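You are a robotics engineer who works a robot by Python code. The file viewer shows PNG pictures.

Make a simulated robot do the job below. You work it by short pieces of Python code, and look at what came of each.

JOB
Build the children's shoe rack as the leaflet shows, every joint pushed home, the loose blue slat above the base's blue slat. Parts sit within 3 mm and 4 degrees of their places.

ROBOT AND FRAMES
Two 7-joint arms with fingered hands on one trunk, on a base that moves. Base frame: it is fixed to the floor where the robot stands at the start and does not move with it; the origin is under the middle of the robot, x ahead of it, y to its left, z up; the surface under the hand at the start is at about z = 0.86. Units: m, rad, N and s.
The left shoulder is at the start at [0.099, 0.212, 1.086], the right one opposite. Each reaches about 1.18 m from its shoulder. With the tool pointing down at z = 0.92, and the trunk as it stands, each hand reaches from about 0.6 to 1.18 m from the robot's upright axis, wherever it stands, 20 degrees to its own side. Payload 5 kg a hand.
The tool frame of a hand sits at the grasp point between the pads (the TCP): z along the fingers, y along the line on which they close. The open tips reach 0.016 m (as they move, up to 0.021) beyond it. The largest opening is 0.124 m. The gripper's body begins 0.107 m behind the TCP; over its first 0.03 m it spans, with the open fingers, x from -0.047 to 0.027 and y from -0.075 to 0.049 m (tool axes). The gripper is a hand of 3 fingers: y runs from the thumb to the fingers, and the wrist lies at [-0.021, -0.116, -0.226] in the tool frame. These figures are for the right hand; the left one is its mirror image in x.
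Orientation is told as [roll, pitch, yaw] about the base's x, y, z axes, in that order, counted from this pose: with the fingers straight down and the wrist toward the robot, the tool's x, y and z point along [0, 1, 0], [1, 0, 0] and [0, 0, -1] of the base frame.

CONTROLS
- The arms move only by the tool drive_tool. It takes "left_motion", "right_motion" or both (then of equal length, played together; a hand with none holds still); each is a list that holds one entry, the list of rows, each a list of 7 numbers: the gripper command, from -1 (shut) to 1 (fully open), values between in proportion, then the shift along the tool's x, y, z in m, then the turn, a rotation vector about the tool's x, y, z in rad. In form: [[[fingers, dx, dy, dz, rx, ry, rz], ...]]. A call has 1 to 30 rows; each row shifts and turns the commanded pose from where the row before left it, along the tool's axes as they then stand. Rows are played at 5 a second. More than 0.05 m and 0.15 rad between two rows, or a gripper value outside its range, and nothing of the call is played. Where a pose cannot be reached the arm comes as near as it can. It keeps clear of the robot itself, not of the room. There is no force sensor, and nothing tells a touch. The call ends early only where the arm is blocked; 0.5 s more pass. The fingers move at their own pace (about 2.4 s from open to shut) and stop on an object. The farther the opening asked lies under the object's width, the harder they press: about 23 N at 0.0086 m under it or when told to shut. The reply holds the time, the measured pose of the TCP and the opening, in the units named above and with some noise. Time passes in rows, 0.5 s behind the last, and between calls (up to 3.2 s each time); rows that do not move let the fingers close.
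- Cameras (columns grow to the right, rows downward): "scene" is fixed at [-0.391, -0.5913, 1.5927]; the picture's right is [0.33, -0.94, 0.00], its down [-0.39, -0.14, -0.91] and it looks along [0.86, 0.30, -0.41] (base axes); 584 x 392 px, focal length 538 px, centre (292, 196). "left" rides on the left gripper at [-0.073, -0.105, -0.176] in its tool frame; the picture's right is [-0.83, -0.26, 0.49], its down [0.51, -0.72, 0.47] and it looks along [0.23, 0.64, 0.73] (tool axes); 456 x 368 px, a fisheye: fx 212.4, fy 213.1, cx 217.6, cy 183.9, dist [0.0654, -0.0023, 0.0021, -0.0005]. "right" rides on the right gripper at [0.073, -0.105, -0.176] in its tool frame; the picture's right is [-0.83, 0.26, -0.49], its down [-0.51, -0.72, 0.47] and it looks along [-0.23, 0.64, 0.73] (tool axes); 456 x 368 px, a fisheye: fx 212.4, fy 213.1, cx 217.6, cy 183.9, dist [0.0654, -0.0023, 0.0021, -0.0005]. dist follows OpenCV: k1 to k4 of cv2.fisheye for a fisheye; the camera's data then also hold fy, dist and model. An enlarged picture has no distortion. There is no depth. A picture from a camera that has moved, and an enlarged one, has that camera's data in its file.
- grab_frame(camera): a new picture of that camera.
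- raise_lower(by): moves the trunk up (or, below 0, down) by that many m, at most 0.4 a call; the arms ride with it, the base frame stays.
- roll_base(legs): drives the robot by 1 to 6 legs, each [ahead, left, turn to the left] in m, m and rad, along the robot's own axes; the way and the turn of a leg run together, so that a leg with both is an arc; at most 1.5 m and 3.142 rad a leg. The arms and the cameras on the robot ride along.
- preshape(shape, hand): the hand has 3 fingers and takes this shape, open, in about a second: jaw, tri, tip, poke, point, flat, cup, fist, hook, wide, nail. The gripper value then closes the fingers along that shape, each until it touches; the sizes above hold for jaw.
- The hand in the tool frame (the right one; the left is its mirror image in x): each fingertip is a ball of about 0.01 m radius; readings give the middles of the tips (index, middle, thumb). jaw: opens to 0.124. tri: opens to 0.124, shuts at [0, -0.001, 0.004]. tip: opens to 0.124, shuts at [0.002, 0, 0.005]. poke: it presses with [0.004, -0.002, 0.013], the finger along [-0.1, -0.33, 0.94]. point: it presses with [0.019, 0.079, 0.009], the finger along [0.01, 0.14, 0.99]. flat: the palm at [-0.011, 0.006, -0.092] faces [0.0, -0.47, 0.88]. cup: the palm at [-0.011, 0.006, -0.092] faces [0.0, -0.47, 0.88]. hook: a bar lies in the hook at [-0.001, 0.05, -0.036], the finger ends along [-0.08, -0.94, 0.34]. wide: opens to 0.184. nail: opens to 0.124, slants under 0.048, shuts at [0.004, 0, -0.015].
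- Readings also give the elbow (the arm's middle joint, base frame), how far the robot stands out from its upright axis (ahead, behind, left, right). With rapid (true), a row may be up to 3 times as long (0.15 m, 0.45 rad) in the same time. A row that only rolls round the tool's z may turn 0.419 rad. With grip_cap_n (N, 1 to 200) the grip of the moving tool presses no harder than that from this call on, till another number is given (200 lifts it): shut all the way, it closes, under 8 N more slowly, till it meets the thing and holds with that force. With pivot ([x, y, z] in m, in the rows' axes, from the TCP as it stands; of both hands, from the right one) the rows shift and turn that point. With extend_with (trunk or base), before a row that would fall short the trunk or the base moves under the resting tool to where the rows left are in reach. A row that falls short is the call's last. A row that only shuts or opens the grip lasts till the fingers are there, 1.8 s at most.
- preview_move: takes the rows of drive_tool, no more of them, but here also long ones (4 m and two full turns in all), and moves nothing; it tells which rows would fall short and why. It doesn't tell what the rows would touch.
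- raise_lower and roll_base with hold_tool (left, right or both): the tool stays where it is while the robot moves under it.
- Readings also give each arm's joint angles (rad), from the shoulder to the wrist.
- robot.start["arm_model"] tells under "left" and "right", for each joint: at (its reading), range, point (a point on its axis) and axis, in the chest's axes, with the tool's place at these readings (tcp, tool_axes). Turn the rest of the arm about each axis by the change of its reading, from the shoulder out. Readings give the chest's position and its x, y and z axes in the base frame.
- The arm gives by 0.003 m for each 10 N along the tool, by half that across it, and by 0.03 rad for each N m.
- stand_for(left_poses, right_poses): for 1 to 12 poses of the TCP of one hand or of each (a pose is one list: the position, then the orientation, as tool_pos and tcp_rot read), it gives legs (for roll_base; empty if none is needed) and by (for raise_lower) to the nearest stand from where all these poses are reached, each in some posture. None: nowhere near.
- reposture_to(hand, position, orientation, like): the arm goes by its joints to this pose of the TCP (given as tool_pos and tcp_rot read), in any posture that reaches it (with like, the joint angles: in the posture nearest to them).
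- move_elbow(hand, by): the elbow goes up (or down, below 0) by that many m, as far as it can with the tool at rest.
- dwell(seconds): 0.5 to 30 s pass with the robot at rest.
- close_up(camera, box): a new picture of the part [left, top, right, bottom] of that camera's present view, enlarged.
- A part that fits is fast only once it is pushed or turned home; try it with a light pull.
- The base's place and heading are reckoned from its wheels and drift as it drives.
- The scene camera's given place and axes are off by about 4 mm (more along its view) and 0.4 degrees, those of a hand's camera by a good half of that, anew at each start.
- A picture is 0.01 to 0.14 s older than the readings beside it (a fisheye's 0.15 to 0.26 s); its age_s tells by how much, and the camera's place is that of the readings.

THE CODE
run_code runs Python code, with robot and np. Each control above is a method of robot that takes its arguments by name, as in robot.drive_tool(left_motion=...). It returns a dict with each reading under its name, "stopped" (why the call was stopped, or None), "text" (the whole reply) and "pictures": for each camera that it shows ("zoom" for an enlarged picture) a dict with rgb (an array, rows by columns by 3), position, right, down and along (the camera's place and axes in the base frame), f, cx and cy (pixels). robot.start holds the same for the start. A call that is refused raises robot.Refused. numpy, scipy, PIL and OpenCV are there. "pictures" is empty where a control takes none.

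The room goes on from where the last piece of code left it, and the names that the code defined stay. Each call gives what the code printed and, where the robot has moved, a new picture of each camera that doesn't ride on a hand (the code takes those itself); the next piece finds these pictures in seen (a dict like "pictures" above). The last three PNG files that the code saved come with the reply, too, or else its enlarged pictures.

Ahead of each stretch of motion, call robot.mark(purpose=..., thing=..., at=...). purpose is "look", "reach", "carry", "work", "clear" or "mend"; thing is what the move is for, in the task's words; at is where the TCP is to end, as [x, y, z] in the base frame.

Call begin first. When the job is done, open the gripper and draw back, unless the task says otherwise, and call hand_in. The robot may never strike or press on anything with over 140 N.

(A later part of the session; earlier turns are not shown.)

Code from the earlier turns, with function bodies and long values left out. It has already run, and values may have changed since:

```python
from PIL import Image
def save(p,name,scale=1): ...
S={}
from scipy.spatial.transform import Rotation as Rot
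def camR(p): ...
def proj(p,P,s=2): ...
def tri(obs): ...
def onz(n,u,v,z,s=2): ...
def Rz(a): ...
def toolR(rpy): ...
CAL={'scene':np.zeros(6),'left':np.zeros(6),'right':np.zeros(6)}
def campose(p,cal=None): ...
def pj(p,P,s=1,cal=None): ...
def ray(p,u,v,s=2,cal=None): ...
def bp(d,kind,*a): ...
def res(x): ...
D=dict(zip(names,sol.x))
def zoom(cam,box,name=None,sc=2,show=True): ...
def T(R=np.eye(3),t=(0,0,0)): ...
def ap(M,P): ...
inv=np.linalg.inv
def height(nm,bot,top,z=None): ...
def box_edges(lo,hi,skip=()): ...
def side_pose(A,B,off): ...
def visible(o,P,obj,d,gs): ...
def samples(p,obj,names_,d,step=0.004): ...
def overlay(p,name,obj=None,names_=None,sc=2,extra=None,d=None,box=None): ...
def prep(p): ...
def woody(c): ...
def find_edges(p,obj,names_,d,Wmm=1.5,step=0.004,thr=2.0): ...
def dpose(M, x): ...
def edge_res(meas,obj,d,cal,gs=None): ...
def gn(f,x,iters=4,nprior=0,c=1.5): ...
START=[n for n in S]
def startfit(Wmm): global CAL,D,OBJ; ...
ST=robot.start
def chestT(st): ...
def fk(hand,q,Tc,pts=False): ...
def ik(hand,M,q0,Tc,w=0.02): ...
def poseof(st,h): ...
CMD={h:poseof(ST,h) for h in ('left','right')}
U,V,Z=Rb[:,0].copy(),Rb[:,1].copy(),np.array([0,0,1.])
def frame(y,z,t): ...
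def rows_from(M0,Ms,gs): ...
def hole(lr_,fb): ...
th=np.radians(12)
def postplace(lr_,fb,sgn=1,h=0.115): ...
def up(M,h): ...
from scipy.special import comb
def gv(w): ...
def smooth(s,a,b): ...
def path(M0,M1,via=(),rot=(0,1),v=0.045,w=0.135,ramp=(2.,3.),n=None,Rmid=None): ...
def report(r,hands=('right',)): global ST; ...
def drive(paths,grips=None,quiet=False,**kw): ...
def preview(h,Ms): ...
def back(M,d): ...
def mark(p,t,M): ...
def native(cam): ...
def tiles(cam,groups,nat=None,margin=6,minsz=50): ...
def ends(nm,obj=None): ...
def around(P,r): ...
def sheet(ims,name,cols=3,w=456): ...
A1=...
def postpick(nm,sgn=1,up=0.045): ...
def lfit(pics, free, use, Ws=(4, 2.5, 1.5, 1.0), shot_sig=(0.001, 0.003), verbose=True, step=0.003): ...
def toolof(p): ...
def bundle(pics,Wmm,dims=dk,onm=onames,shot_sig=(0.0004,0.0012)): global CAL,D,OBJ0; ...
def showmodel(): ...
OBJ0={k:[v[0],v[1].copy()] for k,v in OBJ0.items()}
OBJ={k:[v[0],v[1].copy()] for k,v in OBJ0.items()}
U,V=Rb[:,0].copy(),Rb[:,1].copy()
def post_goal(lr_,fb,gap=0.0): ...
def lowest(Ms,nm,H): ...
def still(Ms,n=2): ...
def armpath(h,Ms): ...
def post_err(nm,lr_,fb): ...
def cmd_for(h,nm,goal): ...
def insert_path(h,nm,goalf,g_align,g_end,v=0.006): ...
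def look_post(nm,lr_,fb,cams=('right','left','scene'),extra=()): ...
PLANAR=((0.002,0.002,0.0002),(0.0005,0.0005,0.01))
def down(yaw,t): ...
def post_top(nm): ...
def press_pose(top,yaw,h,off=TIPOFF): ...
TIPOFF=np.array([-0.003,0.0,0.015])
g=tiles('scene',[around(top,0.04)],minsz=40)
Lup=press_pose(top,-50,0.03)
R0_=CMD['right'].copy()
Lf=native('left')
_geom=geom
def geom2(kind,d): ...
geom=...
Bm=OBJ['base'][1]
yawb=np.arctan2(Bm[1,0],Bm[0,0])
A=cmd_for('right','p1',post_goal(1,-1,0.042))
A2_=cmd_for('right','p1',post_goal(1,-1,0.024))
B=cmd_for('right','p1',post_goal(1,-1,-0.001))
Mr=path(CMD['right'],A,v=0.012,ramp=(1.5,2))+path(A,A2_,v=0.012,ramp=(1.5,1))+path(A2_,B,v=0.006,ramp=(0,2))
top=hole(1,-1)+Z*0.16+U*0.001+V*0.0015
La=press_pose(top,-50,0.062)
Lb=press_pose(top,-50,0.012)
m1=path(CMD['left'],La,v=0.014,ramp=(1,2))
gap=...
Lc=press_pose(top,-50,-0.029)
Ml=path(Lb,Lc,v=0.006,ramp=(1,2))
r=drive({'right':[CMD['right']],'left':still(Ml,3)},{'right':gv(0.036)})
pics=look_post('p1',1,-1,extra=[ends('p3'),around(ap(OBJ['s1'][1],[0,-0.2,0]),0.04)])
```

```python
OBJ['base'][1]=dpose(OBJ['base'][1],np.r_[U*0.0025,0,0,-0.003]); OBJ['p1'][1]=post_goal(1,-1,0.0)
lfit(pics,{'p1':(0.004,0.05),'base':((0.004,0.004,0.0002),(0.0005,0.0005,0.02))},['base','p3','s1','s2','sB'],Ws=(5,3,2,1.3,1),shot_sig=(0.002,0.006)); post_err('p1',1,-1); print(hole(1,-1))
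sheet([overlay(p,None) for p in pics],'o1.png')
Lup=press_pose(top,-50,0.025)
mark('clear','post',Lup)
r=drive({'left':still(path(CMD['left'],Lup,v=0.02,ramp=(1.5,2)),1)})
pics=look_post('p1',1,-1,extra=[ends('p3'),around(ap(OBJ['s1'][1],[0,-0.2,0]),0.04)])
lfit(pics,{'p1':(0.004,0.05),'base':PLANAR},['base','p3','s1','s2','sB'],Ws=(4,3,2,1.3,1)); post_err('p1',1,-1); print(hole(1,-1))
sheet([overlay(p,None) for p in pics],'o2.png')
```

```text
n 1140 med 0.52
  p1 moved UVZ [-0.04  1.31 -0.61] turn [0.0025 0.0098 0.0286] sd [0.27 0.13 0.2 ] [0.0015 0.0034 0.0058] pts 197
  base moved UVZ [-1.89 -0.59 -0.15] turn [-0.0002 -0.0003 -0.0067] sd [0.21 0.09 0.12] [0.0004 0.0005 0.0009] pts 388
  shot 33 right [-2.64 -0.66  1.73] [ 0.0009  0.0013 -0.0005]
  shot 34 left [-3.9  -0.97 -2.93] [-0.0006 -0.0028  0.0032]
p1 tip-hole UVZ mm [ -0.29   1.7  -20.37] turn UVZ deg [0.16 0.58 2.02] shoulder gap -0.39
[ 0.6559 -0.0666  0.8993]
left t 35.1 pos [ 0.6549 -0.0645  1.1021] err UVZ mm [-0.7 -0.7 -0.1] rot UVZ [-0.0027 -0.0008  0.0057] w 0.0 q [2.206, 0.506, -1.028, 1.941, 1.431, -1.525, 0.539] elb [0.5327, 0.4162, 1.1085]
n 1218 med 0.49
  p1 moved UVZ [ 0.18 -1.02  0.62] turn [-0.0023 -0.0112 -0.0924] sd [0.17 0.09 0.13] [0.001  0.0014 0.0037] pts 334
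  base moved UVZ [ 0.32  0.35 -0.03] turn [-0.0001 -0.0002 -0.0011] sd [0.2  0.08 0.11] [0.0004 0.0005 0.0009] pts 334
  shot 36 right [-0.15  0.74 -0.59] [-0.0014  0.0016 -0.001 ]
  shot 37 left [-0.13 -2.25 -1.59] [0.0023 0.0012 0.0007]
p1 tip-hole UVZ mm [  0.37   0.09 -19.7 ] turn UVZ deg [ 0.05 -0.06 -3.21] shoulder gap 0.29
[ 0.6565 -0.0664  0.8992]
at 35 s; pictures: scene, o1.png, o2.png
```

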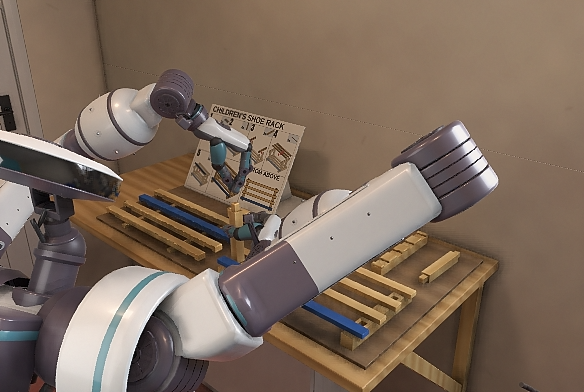

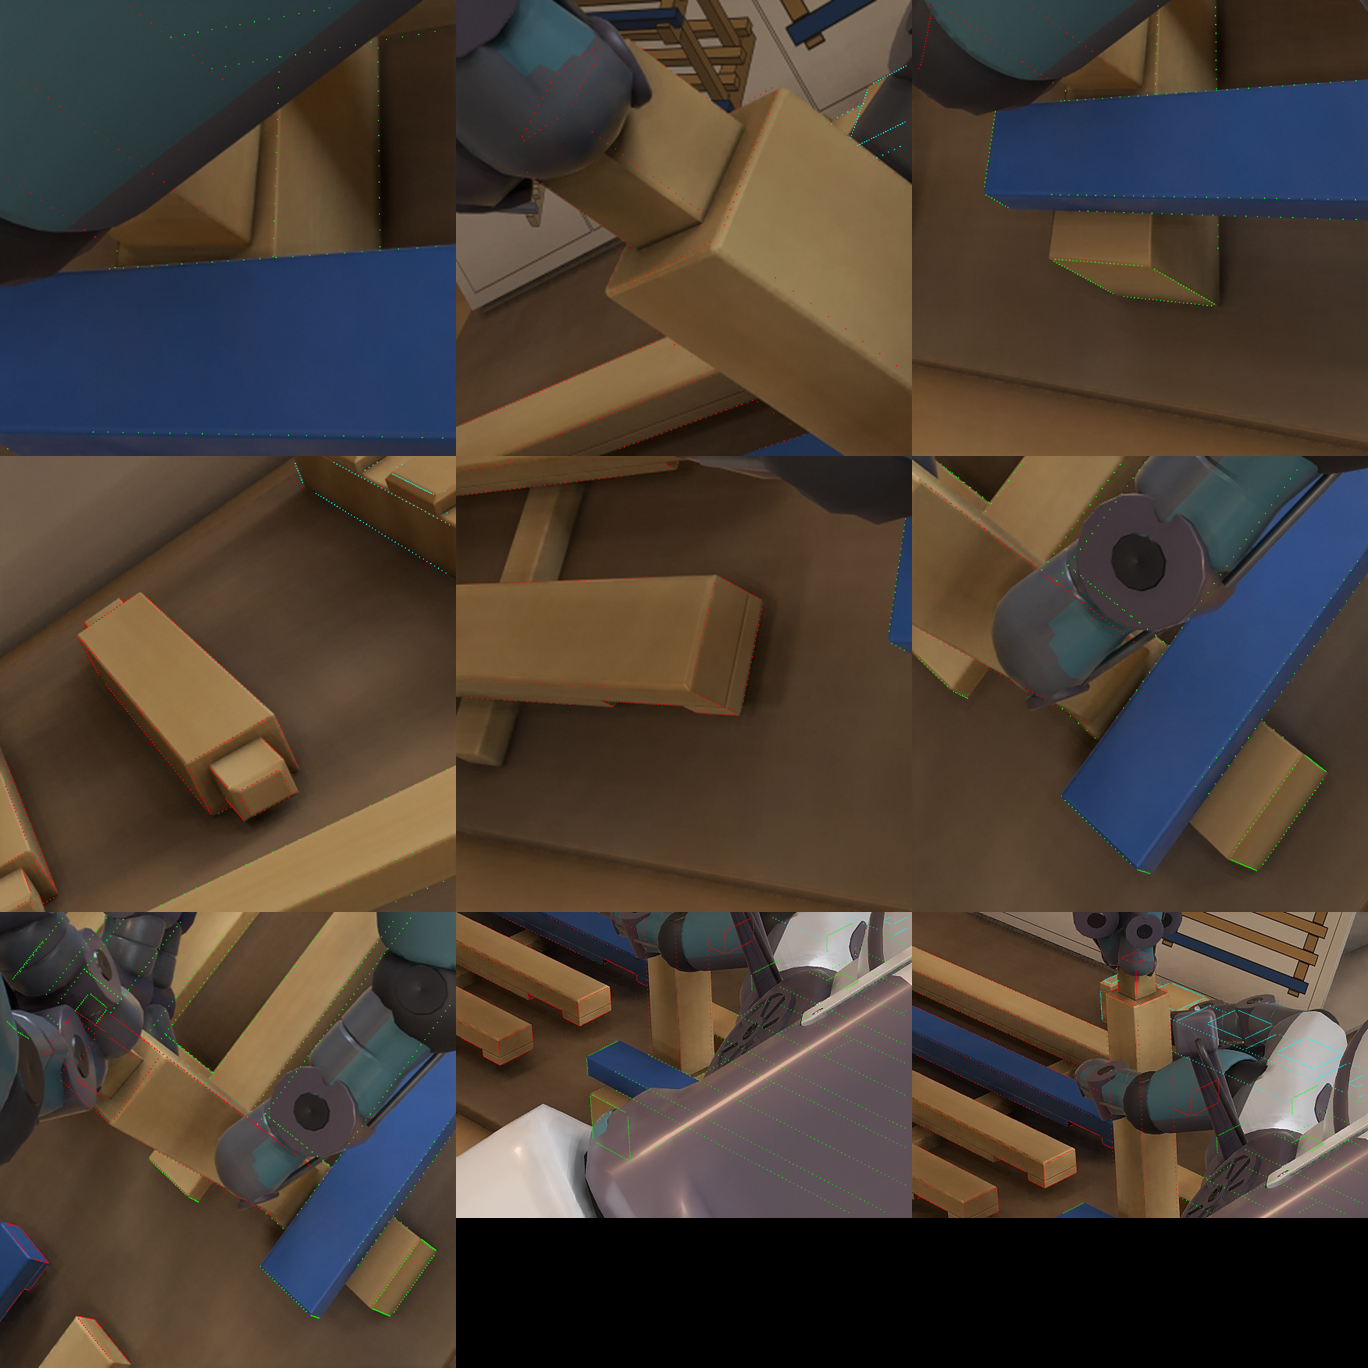

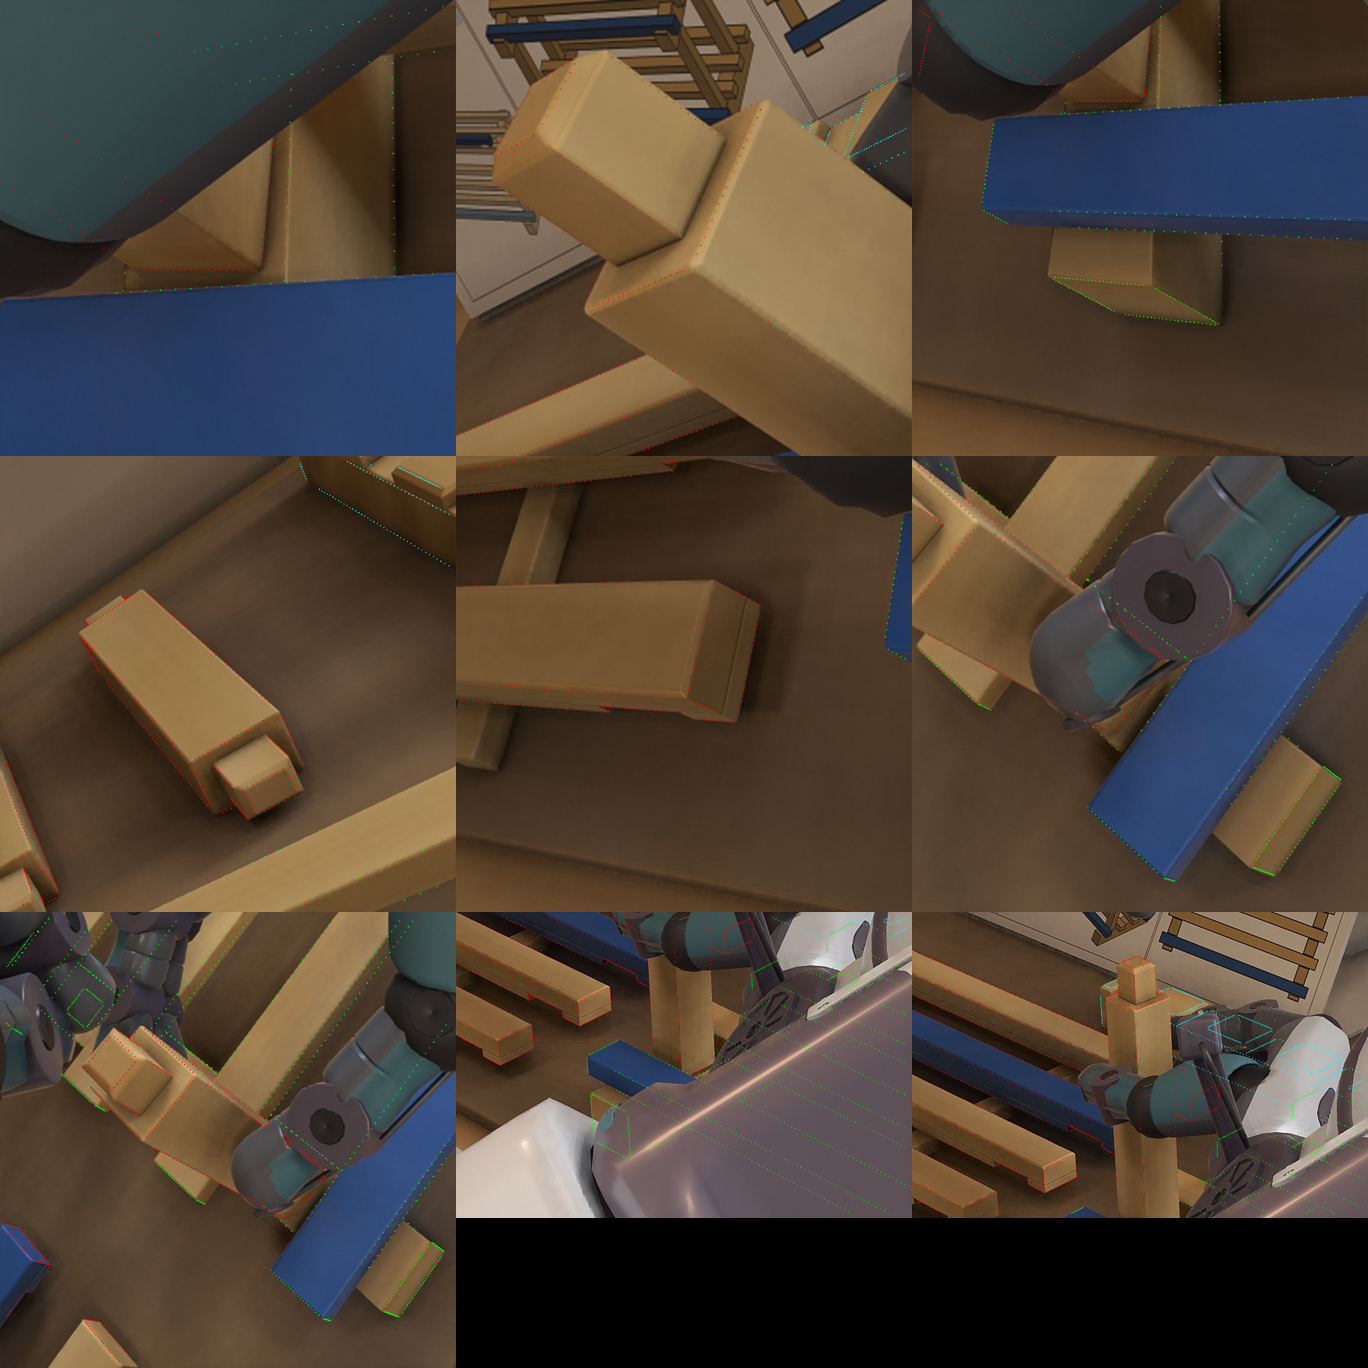

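```python
Hn=inv(poseof(ST,'right'))@OBJ['p1'][1]; print(Hn)
G=CMD['right'].copy(); G[:3,3]+=U*0.003+V*0.003
mark('work','post',up(G,0.004))
r=drive({'right':path(CMD['right'],G,n=3)},{'right':-1})
r=drive({'right':[G]},{'right':-1}); print(r['right_fingertips'])
r=drive({'right':still([up(G,0.002),up(G,0.004)],2)})
pics=look_post('p1',1,-1,extra=[ends('p3'),around(ap(OBJ['s1'][1],[0,-0.2,0]),0.04)])
OBJ['p1'][1]=post_goal(1,-1,0.003)
lfit(pics,{'p1':(0.004,0.05),'base':((0.002,0.002,0.003),(0.02,0.02,0.01))},['base','p3','s1','s2','sB'],Ws=(4,3,2,1.3,1)); post_err('p1',1,-1); print(hole(1,-1))
sheet([overlay(p,None) for p in pics],'o1.png')
```

```text
[[ 0.2109  0.     -0.9775 -0.029 ]
 [ 0.0394  0.9992  0.0086 -0.0007]
 [ 0.9767 -0.0403  0.2107  0.0129]
 [ 0.      0.      0.      1.    ]]
right t 36.2 pos [ 0.6588 -0.0728  1.0013] err UVZ mm [ 2.7  0.3 -1.9] rot UVZ [-0.0005 -0.0002  0.0081] w 0.0185 q [-0.103, 2.323, 0.401, 2.477, 2.74, 0.899, 0.654] elb [0.3466, -0.5509, 1.3162]
right t 37.5 pos [ 0.656  -0.0738  1.0035] err UVZ mm [ 0.5 -1.7  0.3] rot UVZ [-0.0005 -0.0002  0.0061] w 0.0175 q [-0.098, 2.321, 0.401, 2.482, 2.745, 0.902, 0.653] elb [0.3468, -0.5499, 1.3188]
[[0.0096, 0.0179, 0.0042], [-0.0158, 0.0191, 0.0051], [0.0002, -0.0205, 0.003]]
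right t 38.4 pos [ 0.6557 -0.0724  1.0071] err UVZ mm [-0.3 -0.5 -0.1] rot UVZ [-0.0005 -0.0002  0.0061] w 0.0172 q [-0.087, 2.323, 0.401, 2.484, 2.754, 0.897, 0.653] elb [0.3458, -0.5499, 1.3169]
n 1256 med 0.47
  p1 moved UVZ [0.08 0.68 3.29] turn [-0.0117  0.0026  0.0052] sd [0.17 0.1  0.14] [0.0009 0.0014 0.004 ] pts 351
  base moved UVZ [-0.29 -0.2   0.27] turn [-0.0022  0.0015 -0.0011] sd [0.25 0.08 0.26] [0.0015 0.0019 0.0013] pts 352
  shot 39 right [-0.44  0.41  0.38] [-0.0017  0.0012  0.0008]
  shot 40 left [-0.86 -1.33 -0.4 ] [-0.0008  0.      0.001 ]
p1 tip-hole UVZ mm [ -0.08  -0.32 -13.64] turn UVZ deg [-0.55  0.06  0.36] shoulder gap 6.35
[ 0.6565 -0.0664  0.8992]
at 40 s; pictures: scene, o1.png
```

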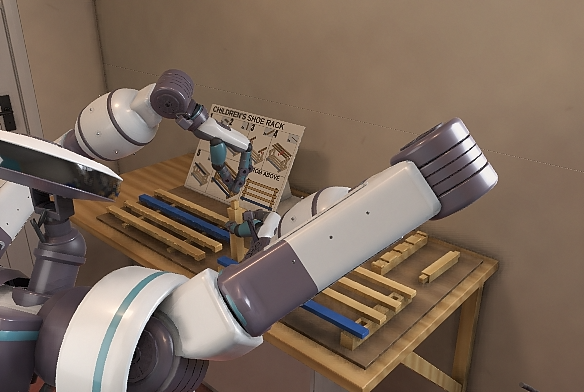

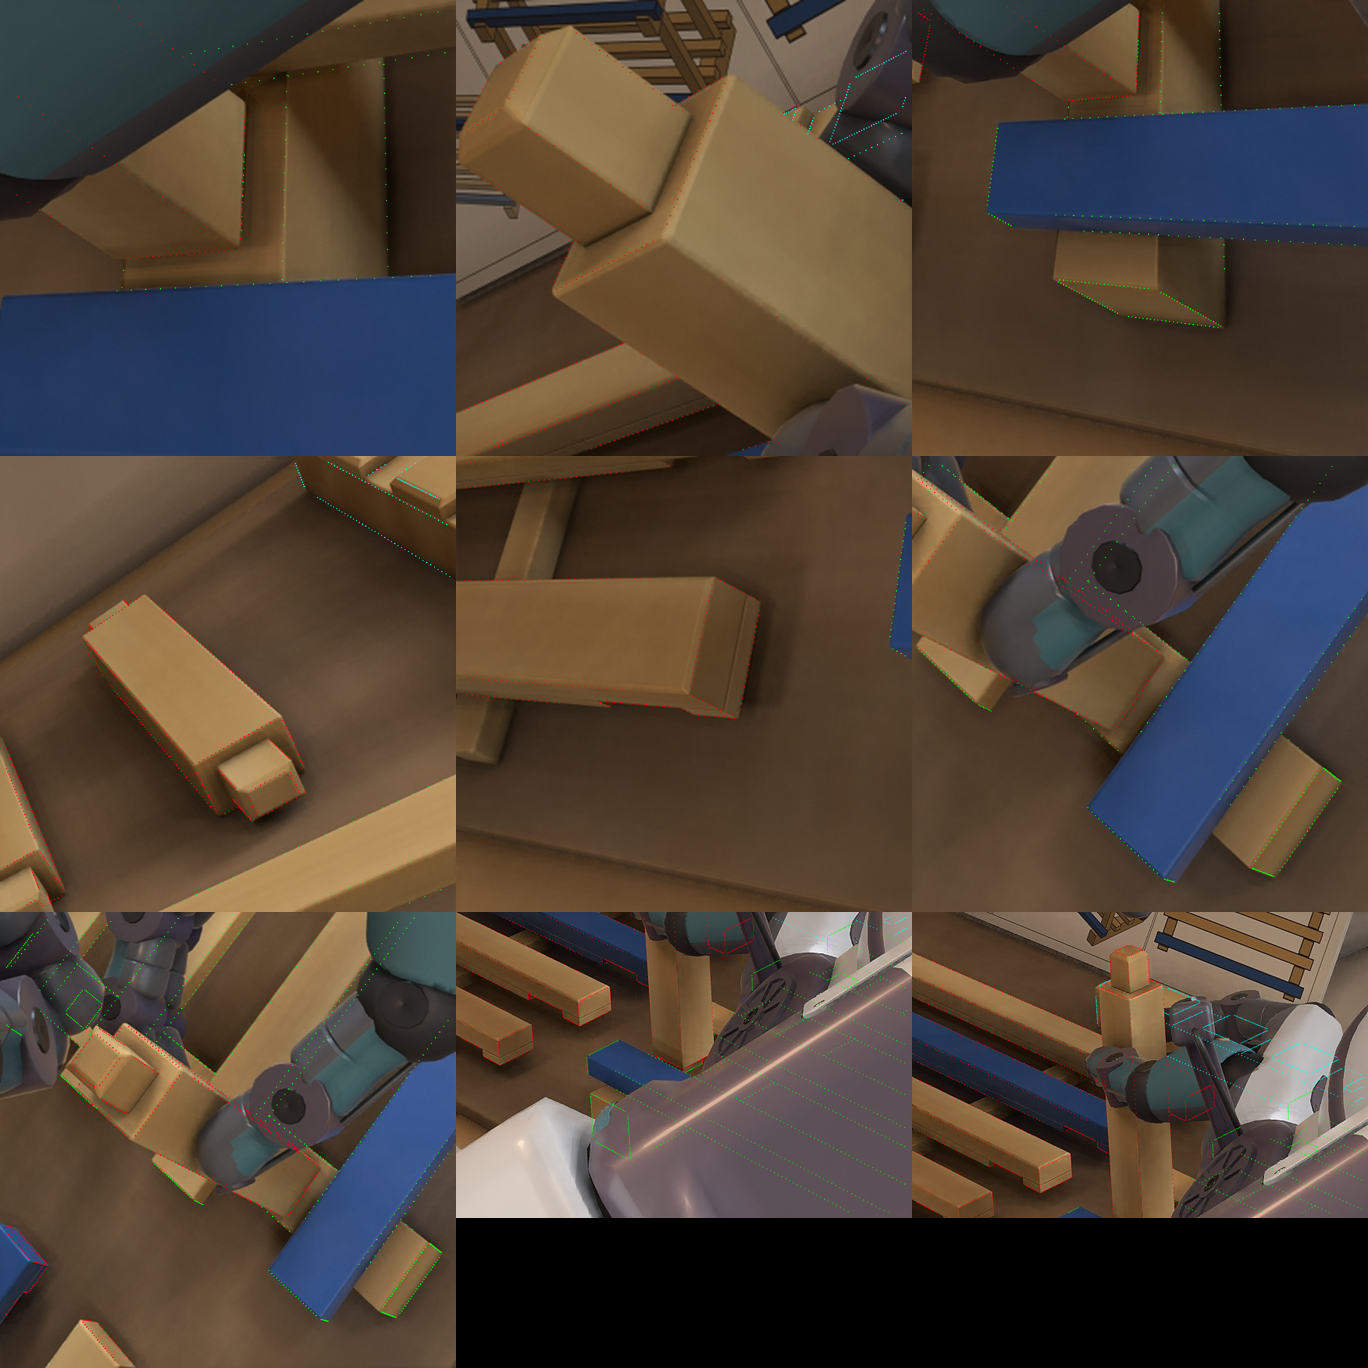

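```python
def flatten_base():
    Bm=OBJ['base'][1]; OBJ['base'][1]=T(Rz(np.arctan2(Bm[1,0],Bm[0,0])),[Bm[0,3],Bm[1,3],D['z0']])
h_=hole(1,-1); flatten_base(); OBJ['base'][1][:2,3]+=(h_-hole(1,-1))[:2]
def spheres(h,w):
    s=[(0.008,w/2+0.009,0.007,.011),(-0.016,w/2+0.009,0.007,.011),(0,-w/2-0.009,0.007,.012),
       (0.008,w/2+0.022,-0.016,.012),(-0.016,w/2+0.022,-0.016,.012),(0,-w/2-0.024,-0.018,.013),
       (0.008,w/4+0.045,-0.045,.014),(-0.016,w/4+0.045,-0.045,.014),(0,-w/4-0.045,-0.05,.018),
       (0.008,0.042,-0.085,.016),(-0.018,0.042,-0.085,.016),(0.005,-0.045,-0.08,.024),
       (-0.01,0.01,-0.11,.032),(-0.012,-0.04,-0.125,.038),(-0.021,-0.07,-0.165,.045),(-0.021,-0.116,-0.226,.062),(0.078,-0.11,-0.183,.024),(0.04,-0.09,-0.18,.02)]
    s=np.array(s); 
    if h=='left': s[:,0]*=-1
    return s
def boxdist(P,nm):
    k,M=OBJ[nm]; Pl=ap(inv(M),P); Bx=geom(k,D)[0]
    return np.min([np.linalg.norm(np.maximum(np.maximum(lo-Pl,Pl-hi),0),axis=1) for lo,hi in Bx],0)
def clearance(h,Ms,w,ignore=(),held=None,arm=True):
    s=spheres(h,w); A=armpath(h,Ms) if arm else None; out={}
    for i,M in enumerate(Ms):
        P=ap(M,s[:,:3]); R_=s[:,3]; lab=list(range(len(s)))
        if arm:
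            J=A[i][2]; t=np.linspace(0,1,7)[:,None]; P=np.r_[P,J[3]*(1-t)+J[5]*t,J[1]*(1-t)+J[3]*t]; R_=np.r_[R_,[.07]*14]; lab+=['fore']*7+['upper']*7
        if held:
            nm,H=held; k=OBJ[nm][0]; E=geom(k,D)[1]; Q=np.concatenate([E[:,0]*(1-t_)+E[:,1]*t_ for t_ in np.linspace(0,1,9)]); Q=ap(M@H,Q); P=np.r_[P,Q];R_=np.r_[R_,np.zeros(len(Q))]; lab+=['held']*len(Q)
        for nm in OBJ:
            if nm in ignore or (held and nm==held[0]): continue
            d=boxdist(P,nm)-R_; j=d.argmin()
            if d[j]<out.get(nm,(0.04,))[0]: out[nm]=(round(float(d[j]),4),i,lab[j])
    print(h,'clear',out,'ik',None if not arm else round(max(a[1] for a in A),3))
def postpick(nm,sgn=1,up=0.045):
    M=OBJ[nm][1]; ax=M[:3,2]; t=M[:3,3]-ax*up; t[2]=0.8897
    return frame(sgn*np.cross(Z,ax),-np.cos(th)*Z+np.sin(th)*ax,t)@T(t=[0,0.001,0])
B=cmd_for('right','p1',post_goal(1,-1,-0.002)); B=T(CMD['right'][:3,:3],CMD['right'][:3,3]*[1,1,0]+B[:3,3]*[0,0,1])
mark('work','post',B)
r=drive({'right':path(CMD['right'],B,v=0.004,ramp=(1,1))})
mark('clear','post',B)
r=drive({'right':[B]},{'right':gv(0.046)})
OBJ['p1'][1]=post_goal(1,-1,0)
pics=look_post('p1',1,-1,extra=[ends('p3'),around(ap(OBJ['s1'][1],[0,-0.2,0]),0.04)])
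lfit(pics,{'p1':(0.002,0.03),'base':PLANAR},['base','p3','s1','s2','sB'],Ws=(3,2,1.3,1)); post_err('p1',1,-1); print(hole(1,-1))
G2=postpick('p2'); M0=CMD['right']; PRE=back(G2,0.035)
Mr=path(M0,PRE,via=[M0[:3,3]-V*0.16+Z*0.03,back(G2,0.17)[:3,3]],rot=(0.1,0.92),ramp=(2.5,0.0),v=0.04)+path(PRE,G2,v=0.018,ramp=(0,2.5))
clearance('right',Mr,0.046); preview('right',Mr)
LW=down(-22.1,OBJ['rL'][1][:3,3]*[1,1,0]+Z*1.15-U*0.01)
Ml=path(CMD['left'],LW,via=[CMD['left'][:3,3]+Z*0.05+V*0.05],v=0.035); clearance('left',Ml,0.046); preview('left',Ml)
print(len(Mr),len(Ml)); print(np.round([np.linalg.norm((inv(a)@b)[:3,3]) for a,b in zip([M0]+Mr,Mr)],3))
```

```text
right t 41.1 pos [ 0.6569 -0.0715  1.0006] err UVZ mm [0.5 0.7 1.7] rot UVZ [-0.0006 -0.0012  0.0081] w 0.0177 q [-0.108, 2.323, 0.403, 2.482, 2.738, 0.909, 0.653] elb [0.35, -0.5501, 1.314]
right t 42.7 pos [ 0.6554 -0.0714  0.9988] err UVZ mm [-0.9  0.3 -0.1] rot UVZ [-0.0005 -0.0002  0.0061] w 0.0447 q [-0.108, 2.323, 0.403, 2.482, 2.738, 0.909, 0.653] elb [0.3499, -0.5518, 1.3143]
n 1195 med 0.5
  p1 moved UVZ [-0.1   0.39  0.32] turn [-0.0003 -0.0008  0.0001] sd [0.17 0.09 0.13] [0.0009 0.0015 0.0037] pts 324
  base moved UVZ [0.35 0.17 0.04] turn [-0.0001 -0.0002  0.0017] sd [0.2  0.08 0.11] [0.0004 0.0005 0.0009] pts 329
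  shot 42 right [-0.58  0.32 -0.41] [-0.0005  0.0017  0.0003]
  shot 43 left [-0.45 -2.08 -1.5 ] [0.0017 0.0007 0.0007]
p1 tip-hole UVZ mm [ -0.04   0.29 -19.67] turn UVZ deg [-0.01 -0.04 -0.1 ] shoulder gap 0.32
[ 0.6565 -0.0664  0.8992]
right clear {'p1': (0.0059, 0, 2), 'p2': (0.0073, 20, 2), 'p3': (0.0057, 22, 5)} ik 0.0
right 23 ['every row is in reach', 'right fingertips at the last pose, as now bent (base frame): [[0.877, -0.246, 0.884], [0.898, -0.254, 0.888], [0.859, -0.311, 0.886]]']
left clear {'p1': (0.0362, 0, 0)} ik 0.0
left 10 ['every row is in reach', 'left fingertips at the last pose, as now bent (base frame): [[0.892, -0.022, 1.144], [0.902, 0.0, 1.144], [0.891, -0.009, 1.148]]']
23 10
[0.008 0.024 0.034 0.023 0.019 0.018 0.017 0.016 0.016 0.016 0.016 0.016 0.017 0.017 0.018 0.019 0.021 0.027 0.038 0.013 0.013 0.007 0.003]
at 47 s; pictures: scene, 245_zoom.png, 247_zoom.png, 248_zoom.png
```

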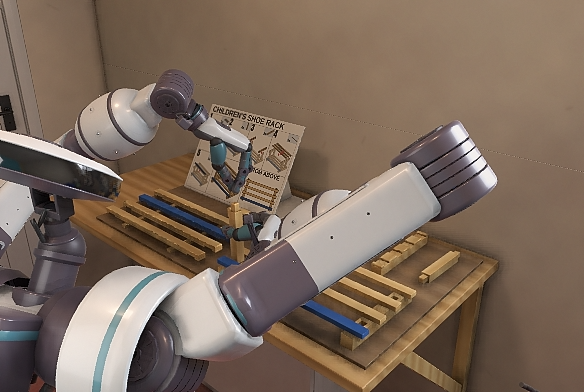

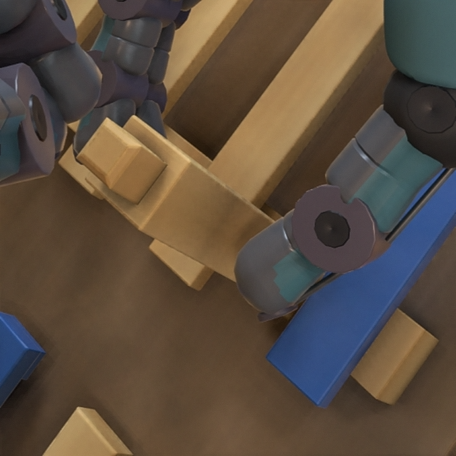

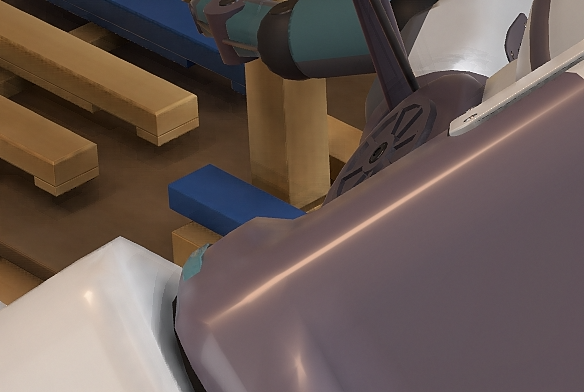

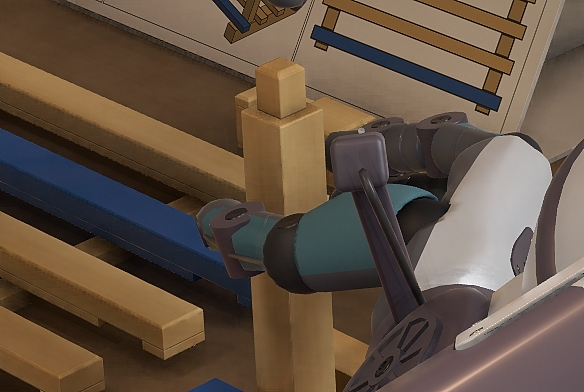

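```python
def traj(M0,M1,via=(),rot=(0,1),out=None,inn=None,v=0.044,w=0.135,a0=0.010,a1=0.005,n=None,Rmid=None,vend=0.0):
    P0=M0[:3,3]+(out if out is not None else 0); P1=M1[:3,3]+(inn if inn is not None else 0)
    C=np.array([P0,*via,P1]); k=len(C)-1; s=np.linspace(0,1,400)
    P=sum(comb(k,i)*((1-s)**(k-i)*s**i)[:,None]*C[i] for i in range(k+1)); x=np.clip((s-rot[0])/(rot[1]-rot[0]),0,1); a=x*x*(3-2*x)*.7+x*.3
    if out is not None: P=np.r_[np.linspace(M0[:3,3],P0,60)[:-1],P]; a=np.r_[np.zeros(59),a]
    if inn is not None: P=np.r_[P,np.linspace(P1,M1[:3,3],60)[1:]]; a=np.r_[a,np.ones(59)]
    rv=Rot.from_matrix(M0[:3,:3].T@M1[:3,:3]).as_rotvec(); Rs=Rot.from_matrix(M0[:3,:3])*Rot.from_rotvec(a[:,None]*rv)
    if Rmid is not None: Rs=Rot.from_rotvec((4*a*(1-a))[:,None]*np.array(Rmid))*Rs
    ds=np.linalg.norm(np.diff(P,axis=0),axis=1); dth=(Rs[:-1].inv()*Rs[1:]).magnitude(); sm=np.cumsum(ds)-ds/2; L=ds.sum()
    vl=np.minimum(v,np.minimum(np.sqrt(2*a0*sm),np.sqrt(vend**2+2*a1*(L-sm))))+1e-5
    dt=np.maximum(ds/vl,dth/w)+1e-9; vv=ds/dt
    for i in range(1,len(vv)): vv[i]=min(vv[i],np.sqrt(vv[i-1]**2+2*0.008*ds[i]))
    for i in range(len(vv)-2,-1,-1): vv[i]=min(vv[i],np.sqrt(vv[i+1]**2+2*0.008*ds[i]))
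    c=np.r_[0,np.cumsum(np.maximum(dt,ds/(vv+1e-9)))]; N=max(int(np.ceil(c[-1])),n or 1); out_=[]
    for x in np.interp(np.arange(1,N+1)/N*c[-1],c,np.arange(len(P))):
        i=min(int(x),len(P)-2);f=x-i; R=Rs[i]*Rot.from_rotvec((Rs[i].inv()*Rs[i+1]).as_rotvec()*f); out_.append(T(R.as_matrix(),P[i]*(1-f)+P[i+1]*f))
    return out_
def steps(M0,Ms): print(len(Ms),np.round([np.linalg.norm((inv(a)@b)[:3,3]) for a,b in zip([M0]+Ms,Ms)],3))
Mr=traj(M0,G2,out=-V*0.025+Z*0.004,inn=-G2[:3,2]*0.035,via=[M0[:3,3]-V*0.16+Z*0.03,back(G2,0.16)[:3,3]],rot=(0.02,0.97))
steps(M0,Mr); clearance('right',Mr,0.046)
Ml=traj(CMD['left'],LW,via=[CMD['left'][:3,3]+Z*0.05+V*0.05],v=0.035)
mark('reach','post',G2)
r=drive({'right':Mr,'left':Ml},{'left':gv(0.046)})
r=drive({'right':[G2]},{'right':-1}); print(r['right_fingertips'])
def look_pick(nm,h='right'):
    M=OBJ[nm][1]; return tiles(h,[around(ap(M,[0,0,-0.07]),0.024),around(ap(M,[0,0,0.075]),0.022)])
pk=look_pick('p2'); ex=tiles('right',[ends('p3'),around(hole(1,1),0.04)])
for p in ex: p['shot']=pk[0]['shot']
lfit(pk+ex,{'p2':(0.003,0.04)},['base','p3'],Ws=(4,3,2,1.3,1))
H2=inv(toolof(pk[0]))@OBJ['p2'][1]; print(H2)
sheet([overlay(p,None) for p in pk+ex],'o1.png')
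```

```text
24 [0.005 0.013 0.02  0.028 0.024 0.02  0.018 0.017 0.017 0.017 0.017 0.017 0.017 0.018 0.018 0.019 0.021 0.024 0.027 0.022 0.018 0.013 0.008 0.003]
right clear {'p1': (0.0061, 0, 2), 'p2': (0.0073, 21, 2), 'p3': (0.0057, 23, 5)} ik 0.0
right t 52.0 pos [ 0.8718 -0.2782  0.8898] err UVZ mm [0.5 1.4 0.1] rot UVZ [0.002  0.0014 0.0018] w 0.0448 q [-0.541, 2.265, 1.016, 1.491, 2.213, -0.759, -0.932] elb [0.4103, -0.5598, 1.2014]
left t 52.0 pos [ 0.889  -0.0129  1.1482] err UVZ mm [-1.8 -1.5 -1.8] rot UVZ [ 0.002  -0.002   0.0027] w 0.0423 q [2.328, 0.374, -1.127, 1.344, 1.223, -1.525, 0.532] elb [0.5497, 0.3535, 1.1617]
right t 53.5 pos [ 0.8719 -0.2783  0.89  ] err UVZ mm [0.6 1.4 0.3] rot UVZ [0.002  0.0014 0.0018] w 0.019 q [-0.541, 2.265, 1.016, 1.491, 2.213, -0.759, -0.932] elb [0.4079, -0.5607, 1.1999]
[[0.0077, 0.016, 0.0045], [-0.0155, 0.0169, 0.0046], [-0.0001, -0.0221, 0.0029]]
n 374 med 0.56
  p2 moved UVZ [ 0.22 -0.93  0.18] turn [-0.0015  0.0007  0.0028] sd [0.43 0.15 0.51] [0.006  0.0044 0.0024] pts 138
  shot 45 right [0.61 0.43 0.22] [ 0.0031 -0.0022  0.0008]
[[ 0.2081  0.0017 -0.9781 -0.0413]
 [-0.0071  1.      0.0002 -0.0048]
 [ 0.9781  0.0069  0.2081  0.0182]
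 [ 0.      0.      0.      1.    ]]
at 54 s; pictures: scene, o1.png
```

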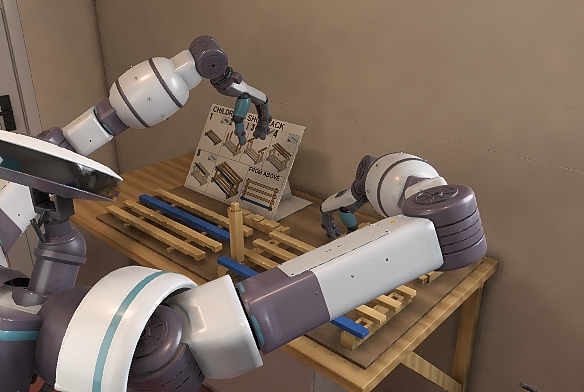

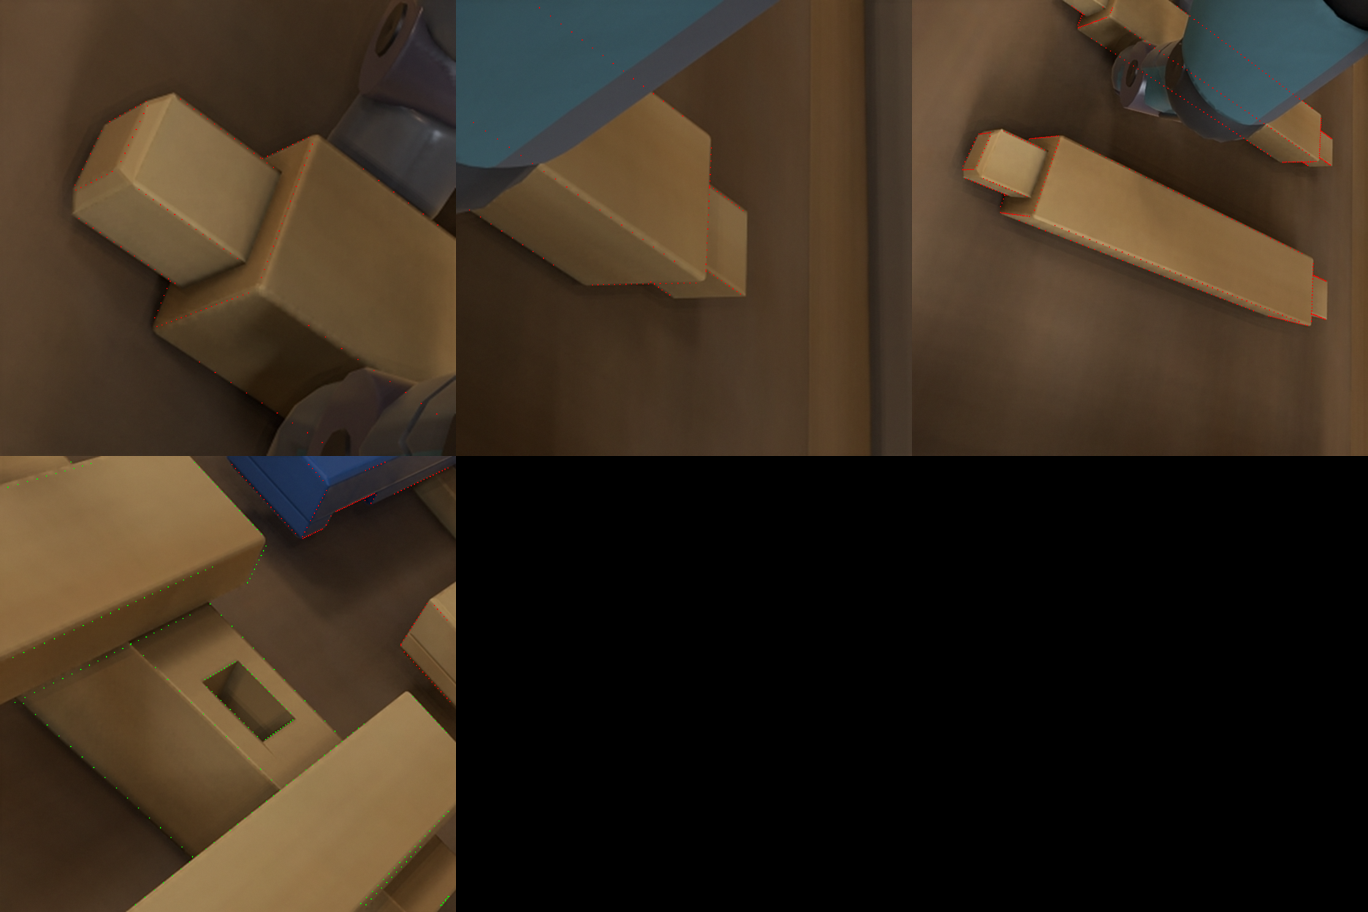

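```python
def carry_post(nm,H,lr_,fb,go=True,vias=None):
    HV=post_goal(lr_,fb,0.030)@inv(H); M0=CMD['right']
    Ms=traj(M0,HV,out=Z*0.015,inn=Z*0.012,via=vias or [M0[:3,3]+Z*0.15,(M0[:3,3]+HV[:3,3])/2*[1,1,0]+Z*1.10,HV[:3,3]+Z*0.05],rot=(0.02,0.95))
    steps(M0,Ms); print(lowest(Ms,nm,H)); clearance('right',Ms,0.022,held=(nm,H)); preview('right',Ms)
    return Ms,HV
Ms,HV=carry_post('p2',H2,1,1)
```

```text
22 [0.005 0.013 0.021 0.028 0.031 0.025 0.02  0.018 0.016 0.015 0.014 0.013 0.013 0.013 0.012 0.012 0.012 0.013 0.015 0.012 0.008 0.003]
[0.874 0.886 0.905 0.927 0.946 0.956 0.961 0.963 0.963 0.961 0.959 0.957 0.954 0.951 0.949 0.947 0.944 0.94  0.933 0.921 0.914 0.911]
right clear {'p3': (0.0177, 0, 5), 'base': (0.01, 21, 'held')} ik 0.0
right 22 ['every row is in reach', 'right fingertips at the last pose, as now bent (base frame): [[0.788, -0.123, 1.051], [0.787, -0.128, 1.028], [0.751, -0.112, 1.043]]']
at 54 s; pictures: scene
```

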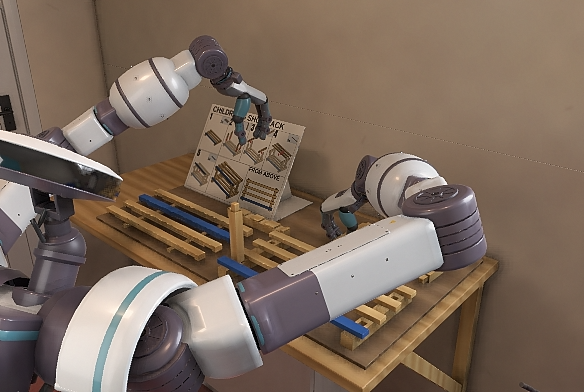

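```python
mark('carry','post',up(HV,-0.03))
r=drive({'right':still(Ms,1)})
OBJ['p2'][1]=poseof(ST,'right')@H2
pics=look_post('p2',1,1,extra=[ends('p3'),around(ap(OBJ['s4'][1],[0,-0.2,0]),0.04),around(post_top('p1'),0.025)])
lfit(pics,{'p2':(0.004,0.05),'base':PLANAR},['base','p3','p1','s4','sB'],Ws=(4,3,2,1.3,1)); post_err('p2',1,1)
sheet([overlay(p,None) for p in pics],'o1.png',cols=4,w=400)
```

```text
right t 58.3 pos [ 0.7704 -0.1231  1.0432] err UVZ mm [-0.5  0.2 -0.1] rot UVZ [ 0.0049 -0.005   0.004 ] w 0.0176 q [-0.082, 2.269, 0.45, 2.196, 2.656, 0.581, 0.763] elb [0.3325, -0.5669, 1.3082]
n 1384 med 0.73
  p2 moved UVZ [ 1.47  1.   -0.35] turn [-0.0038  0.0119 -0.0024] sd [0.17 0.09 0.12] [0.0009 0.0013 0.0041] pts 435
  base moved UVZ [-0.48 -0.12 -0.01] turn [-0.     -0.     -0.0011] sd [0.21 0.15 0.12] [0.0005 0.0004 0.0012] pts 507
  shot 47 right [0.13 1.27 2.27] [-0.0007 -0.0009 -0.005 ]
  shot 48 left [-0.56 -0.47 -3.34] [-0.0009 -0.001  -0.0017]
p2 tip-hole UVZ mm [0.85 1.65 9.57] turn UVZ deg [0.07 0.39 0.15] shoulder gap 29.55
at 58 s; pictures: scene, o1.png
```

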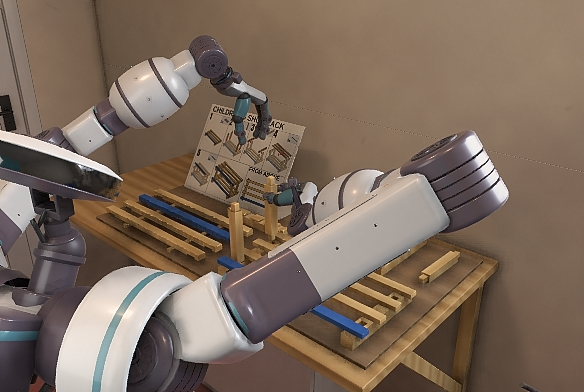

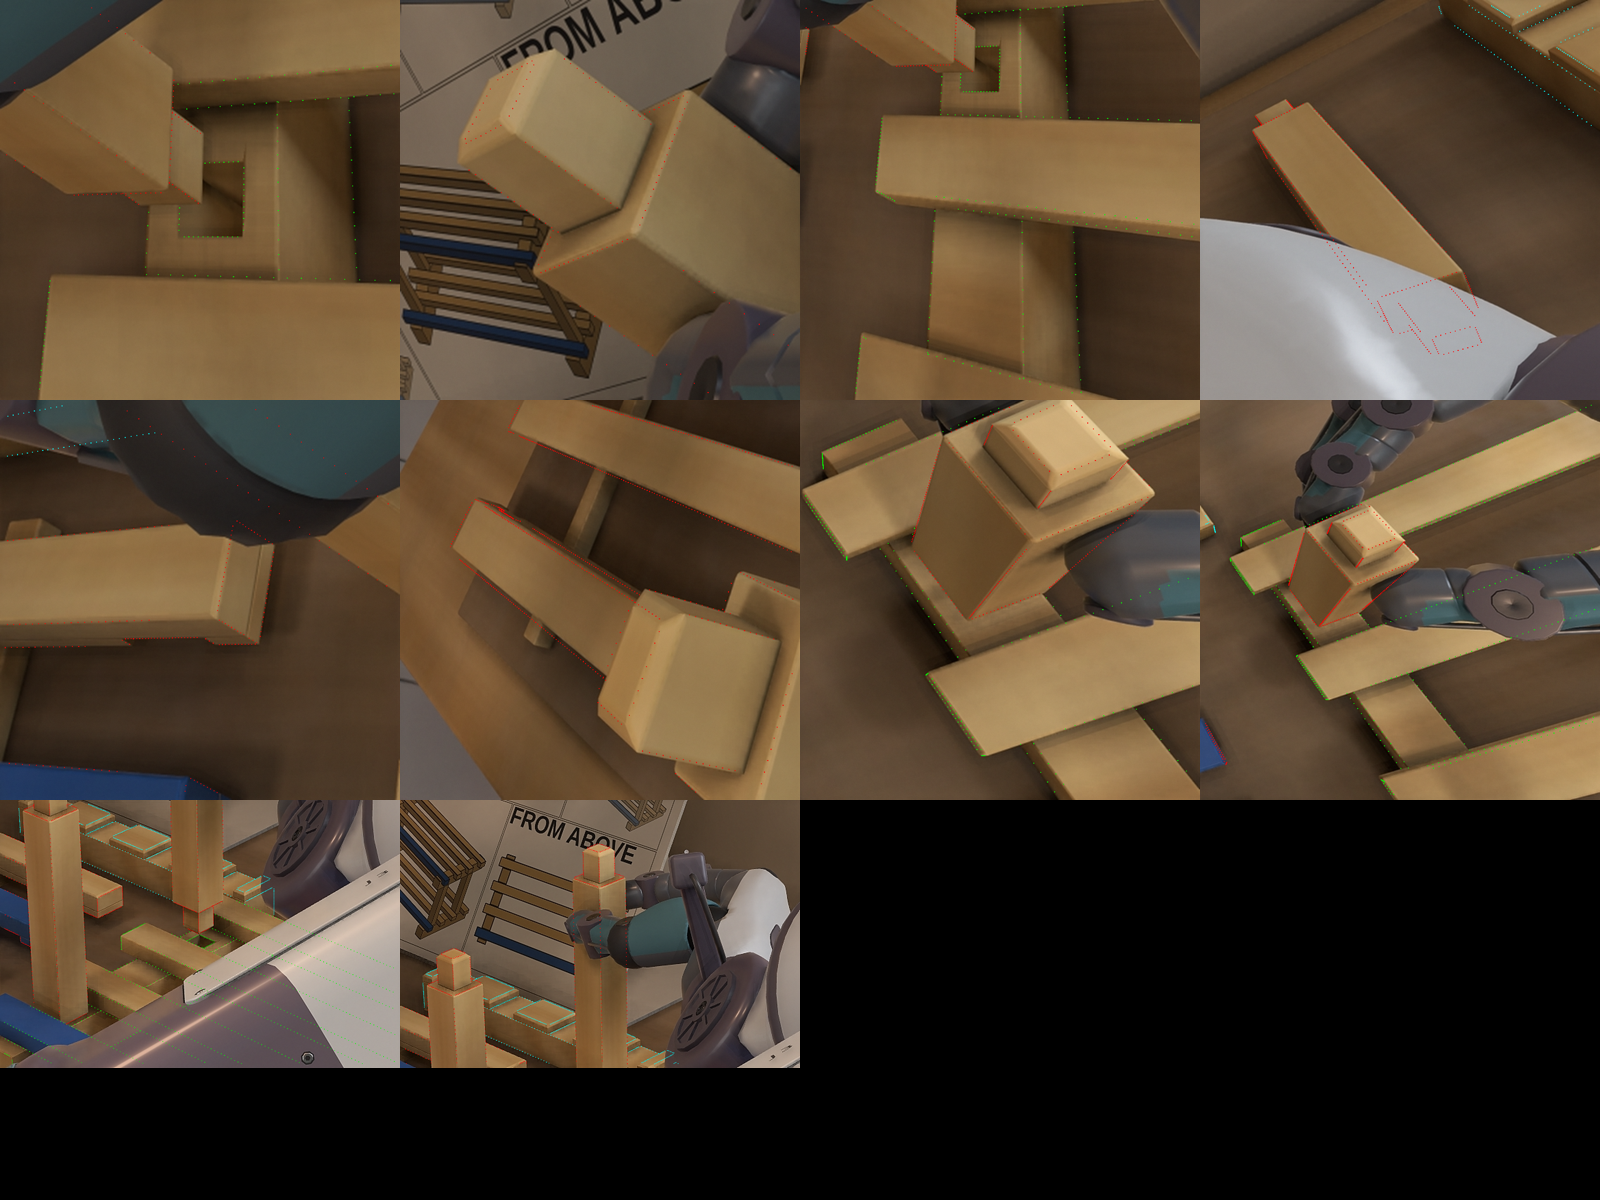

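```python
def insert_post(nm,lr_,fb,extra=(),use=('base',),cams=('right','left','scene')):
    A=cmd_for('right',nm,post_goal(lr_,fb,0.0235)); B=cmd_for('right',nm,post_goal(lr_,fb,-0.0035))
    Ms=path(CMD['right'],A,via=[(CMD['right'][:3,3]+A[:3,3])/2*[0,0,1]+A[:3,3]*[1,1,0]],v=0.004,ramp=(1,1))+path(A,B,v=0.006,ramp=(1.5,2))
    mark('work','post',B); Hc=inv(poseof(ST,'right'))@OBJ[nm][1]
    r=drive({'right':still(Ms,1)})
    OBJ[nm][1]=poseof(ST,'right')@Hc; post_err(nm,lr_,fb); OBJ[nm][1]=up(OBJ[nm][1],0.002)
    pics=look_post(nm,lr_,fb,cams=cams,extra=extra)
    lfit(pics,{nm:(0.004,0.05),'base':PLANAR},use,Ws=(4,3,2,1.3,1)); post_err(nm,lr_,fb)
    sheet([overlay(p,None) for p in pics],'o1.png',cols=4,w=400); return pics
pics=insert_post('p2',1,1,extra=[around(ap(OBJ['s4'][1],[0,-0.2,0]),0.04)],use=['base','s4','sB'])
```

```text
right t 60.6 pos [ 0.7682 -0.1225  1.0144] err UVZ mm [-0.9  1.4  4.1] rot UVZ [ 0.0061 -0.0001  0.0058] w 0.0176 q [-0.155, 2.26, 0.463, 2.194, 2.602, 0.625, 0.764] elb [0.3454, -0.5689, 1.2898]
p2 tip-hole UVZ mm [ -1.13   1.37 -19.24] turn UVZ deg [0.07 0.28 0.1 ] shoulder gap 0.75
n 1072 med 0.65
  p2 moved UVZ [ 0.51 -1.06 -2.55] turn [-0.0024 -0.0041  0.0119] sd [0.22 0.1  0.15] [0.0009 0.0014 0.0042] pts 383
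  base moved UVZ [ 0.18 -0.1   0.  ] turn [-0.0001  0.0001  0.0015] sd [0.28 0.15 0.13] [0.0005 0.0004 0.0012] pts 484
  shot 50 right [0.17 0.25 0.38] [0.0008 0.0047 0.0003]
  shot 51 left [-0.32 -0.54 -3.1 ] [ 0.0012 -0.0012  0.0007]
p2 tip-hole UVZ mm [ -0.14   0.1  -19.78] turn UVZ deg [-0.06  0.04  0.69] shoulder gap 0.2
at 61 s; pictures: scene, o1.png
```

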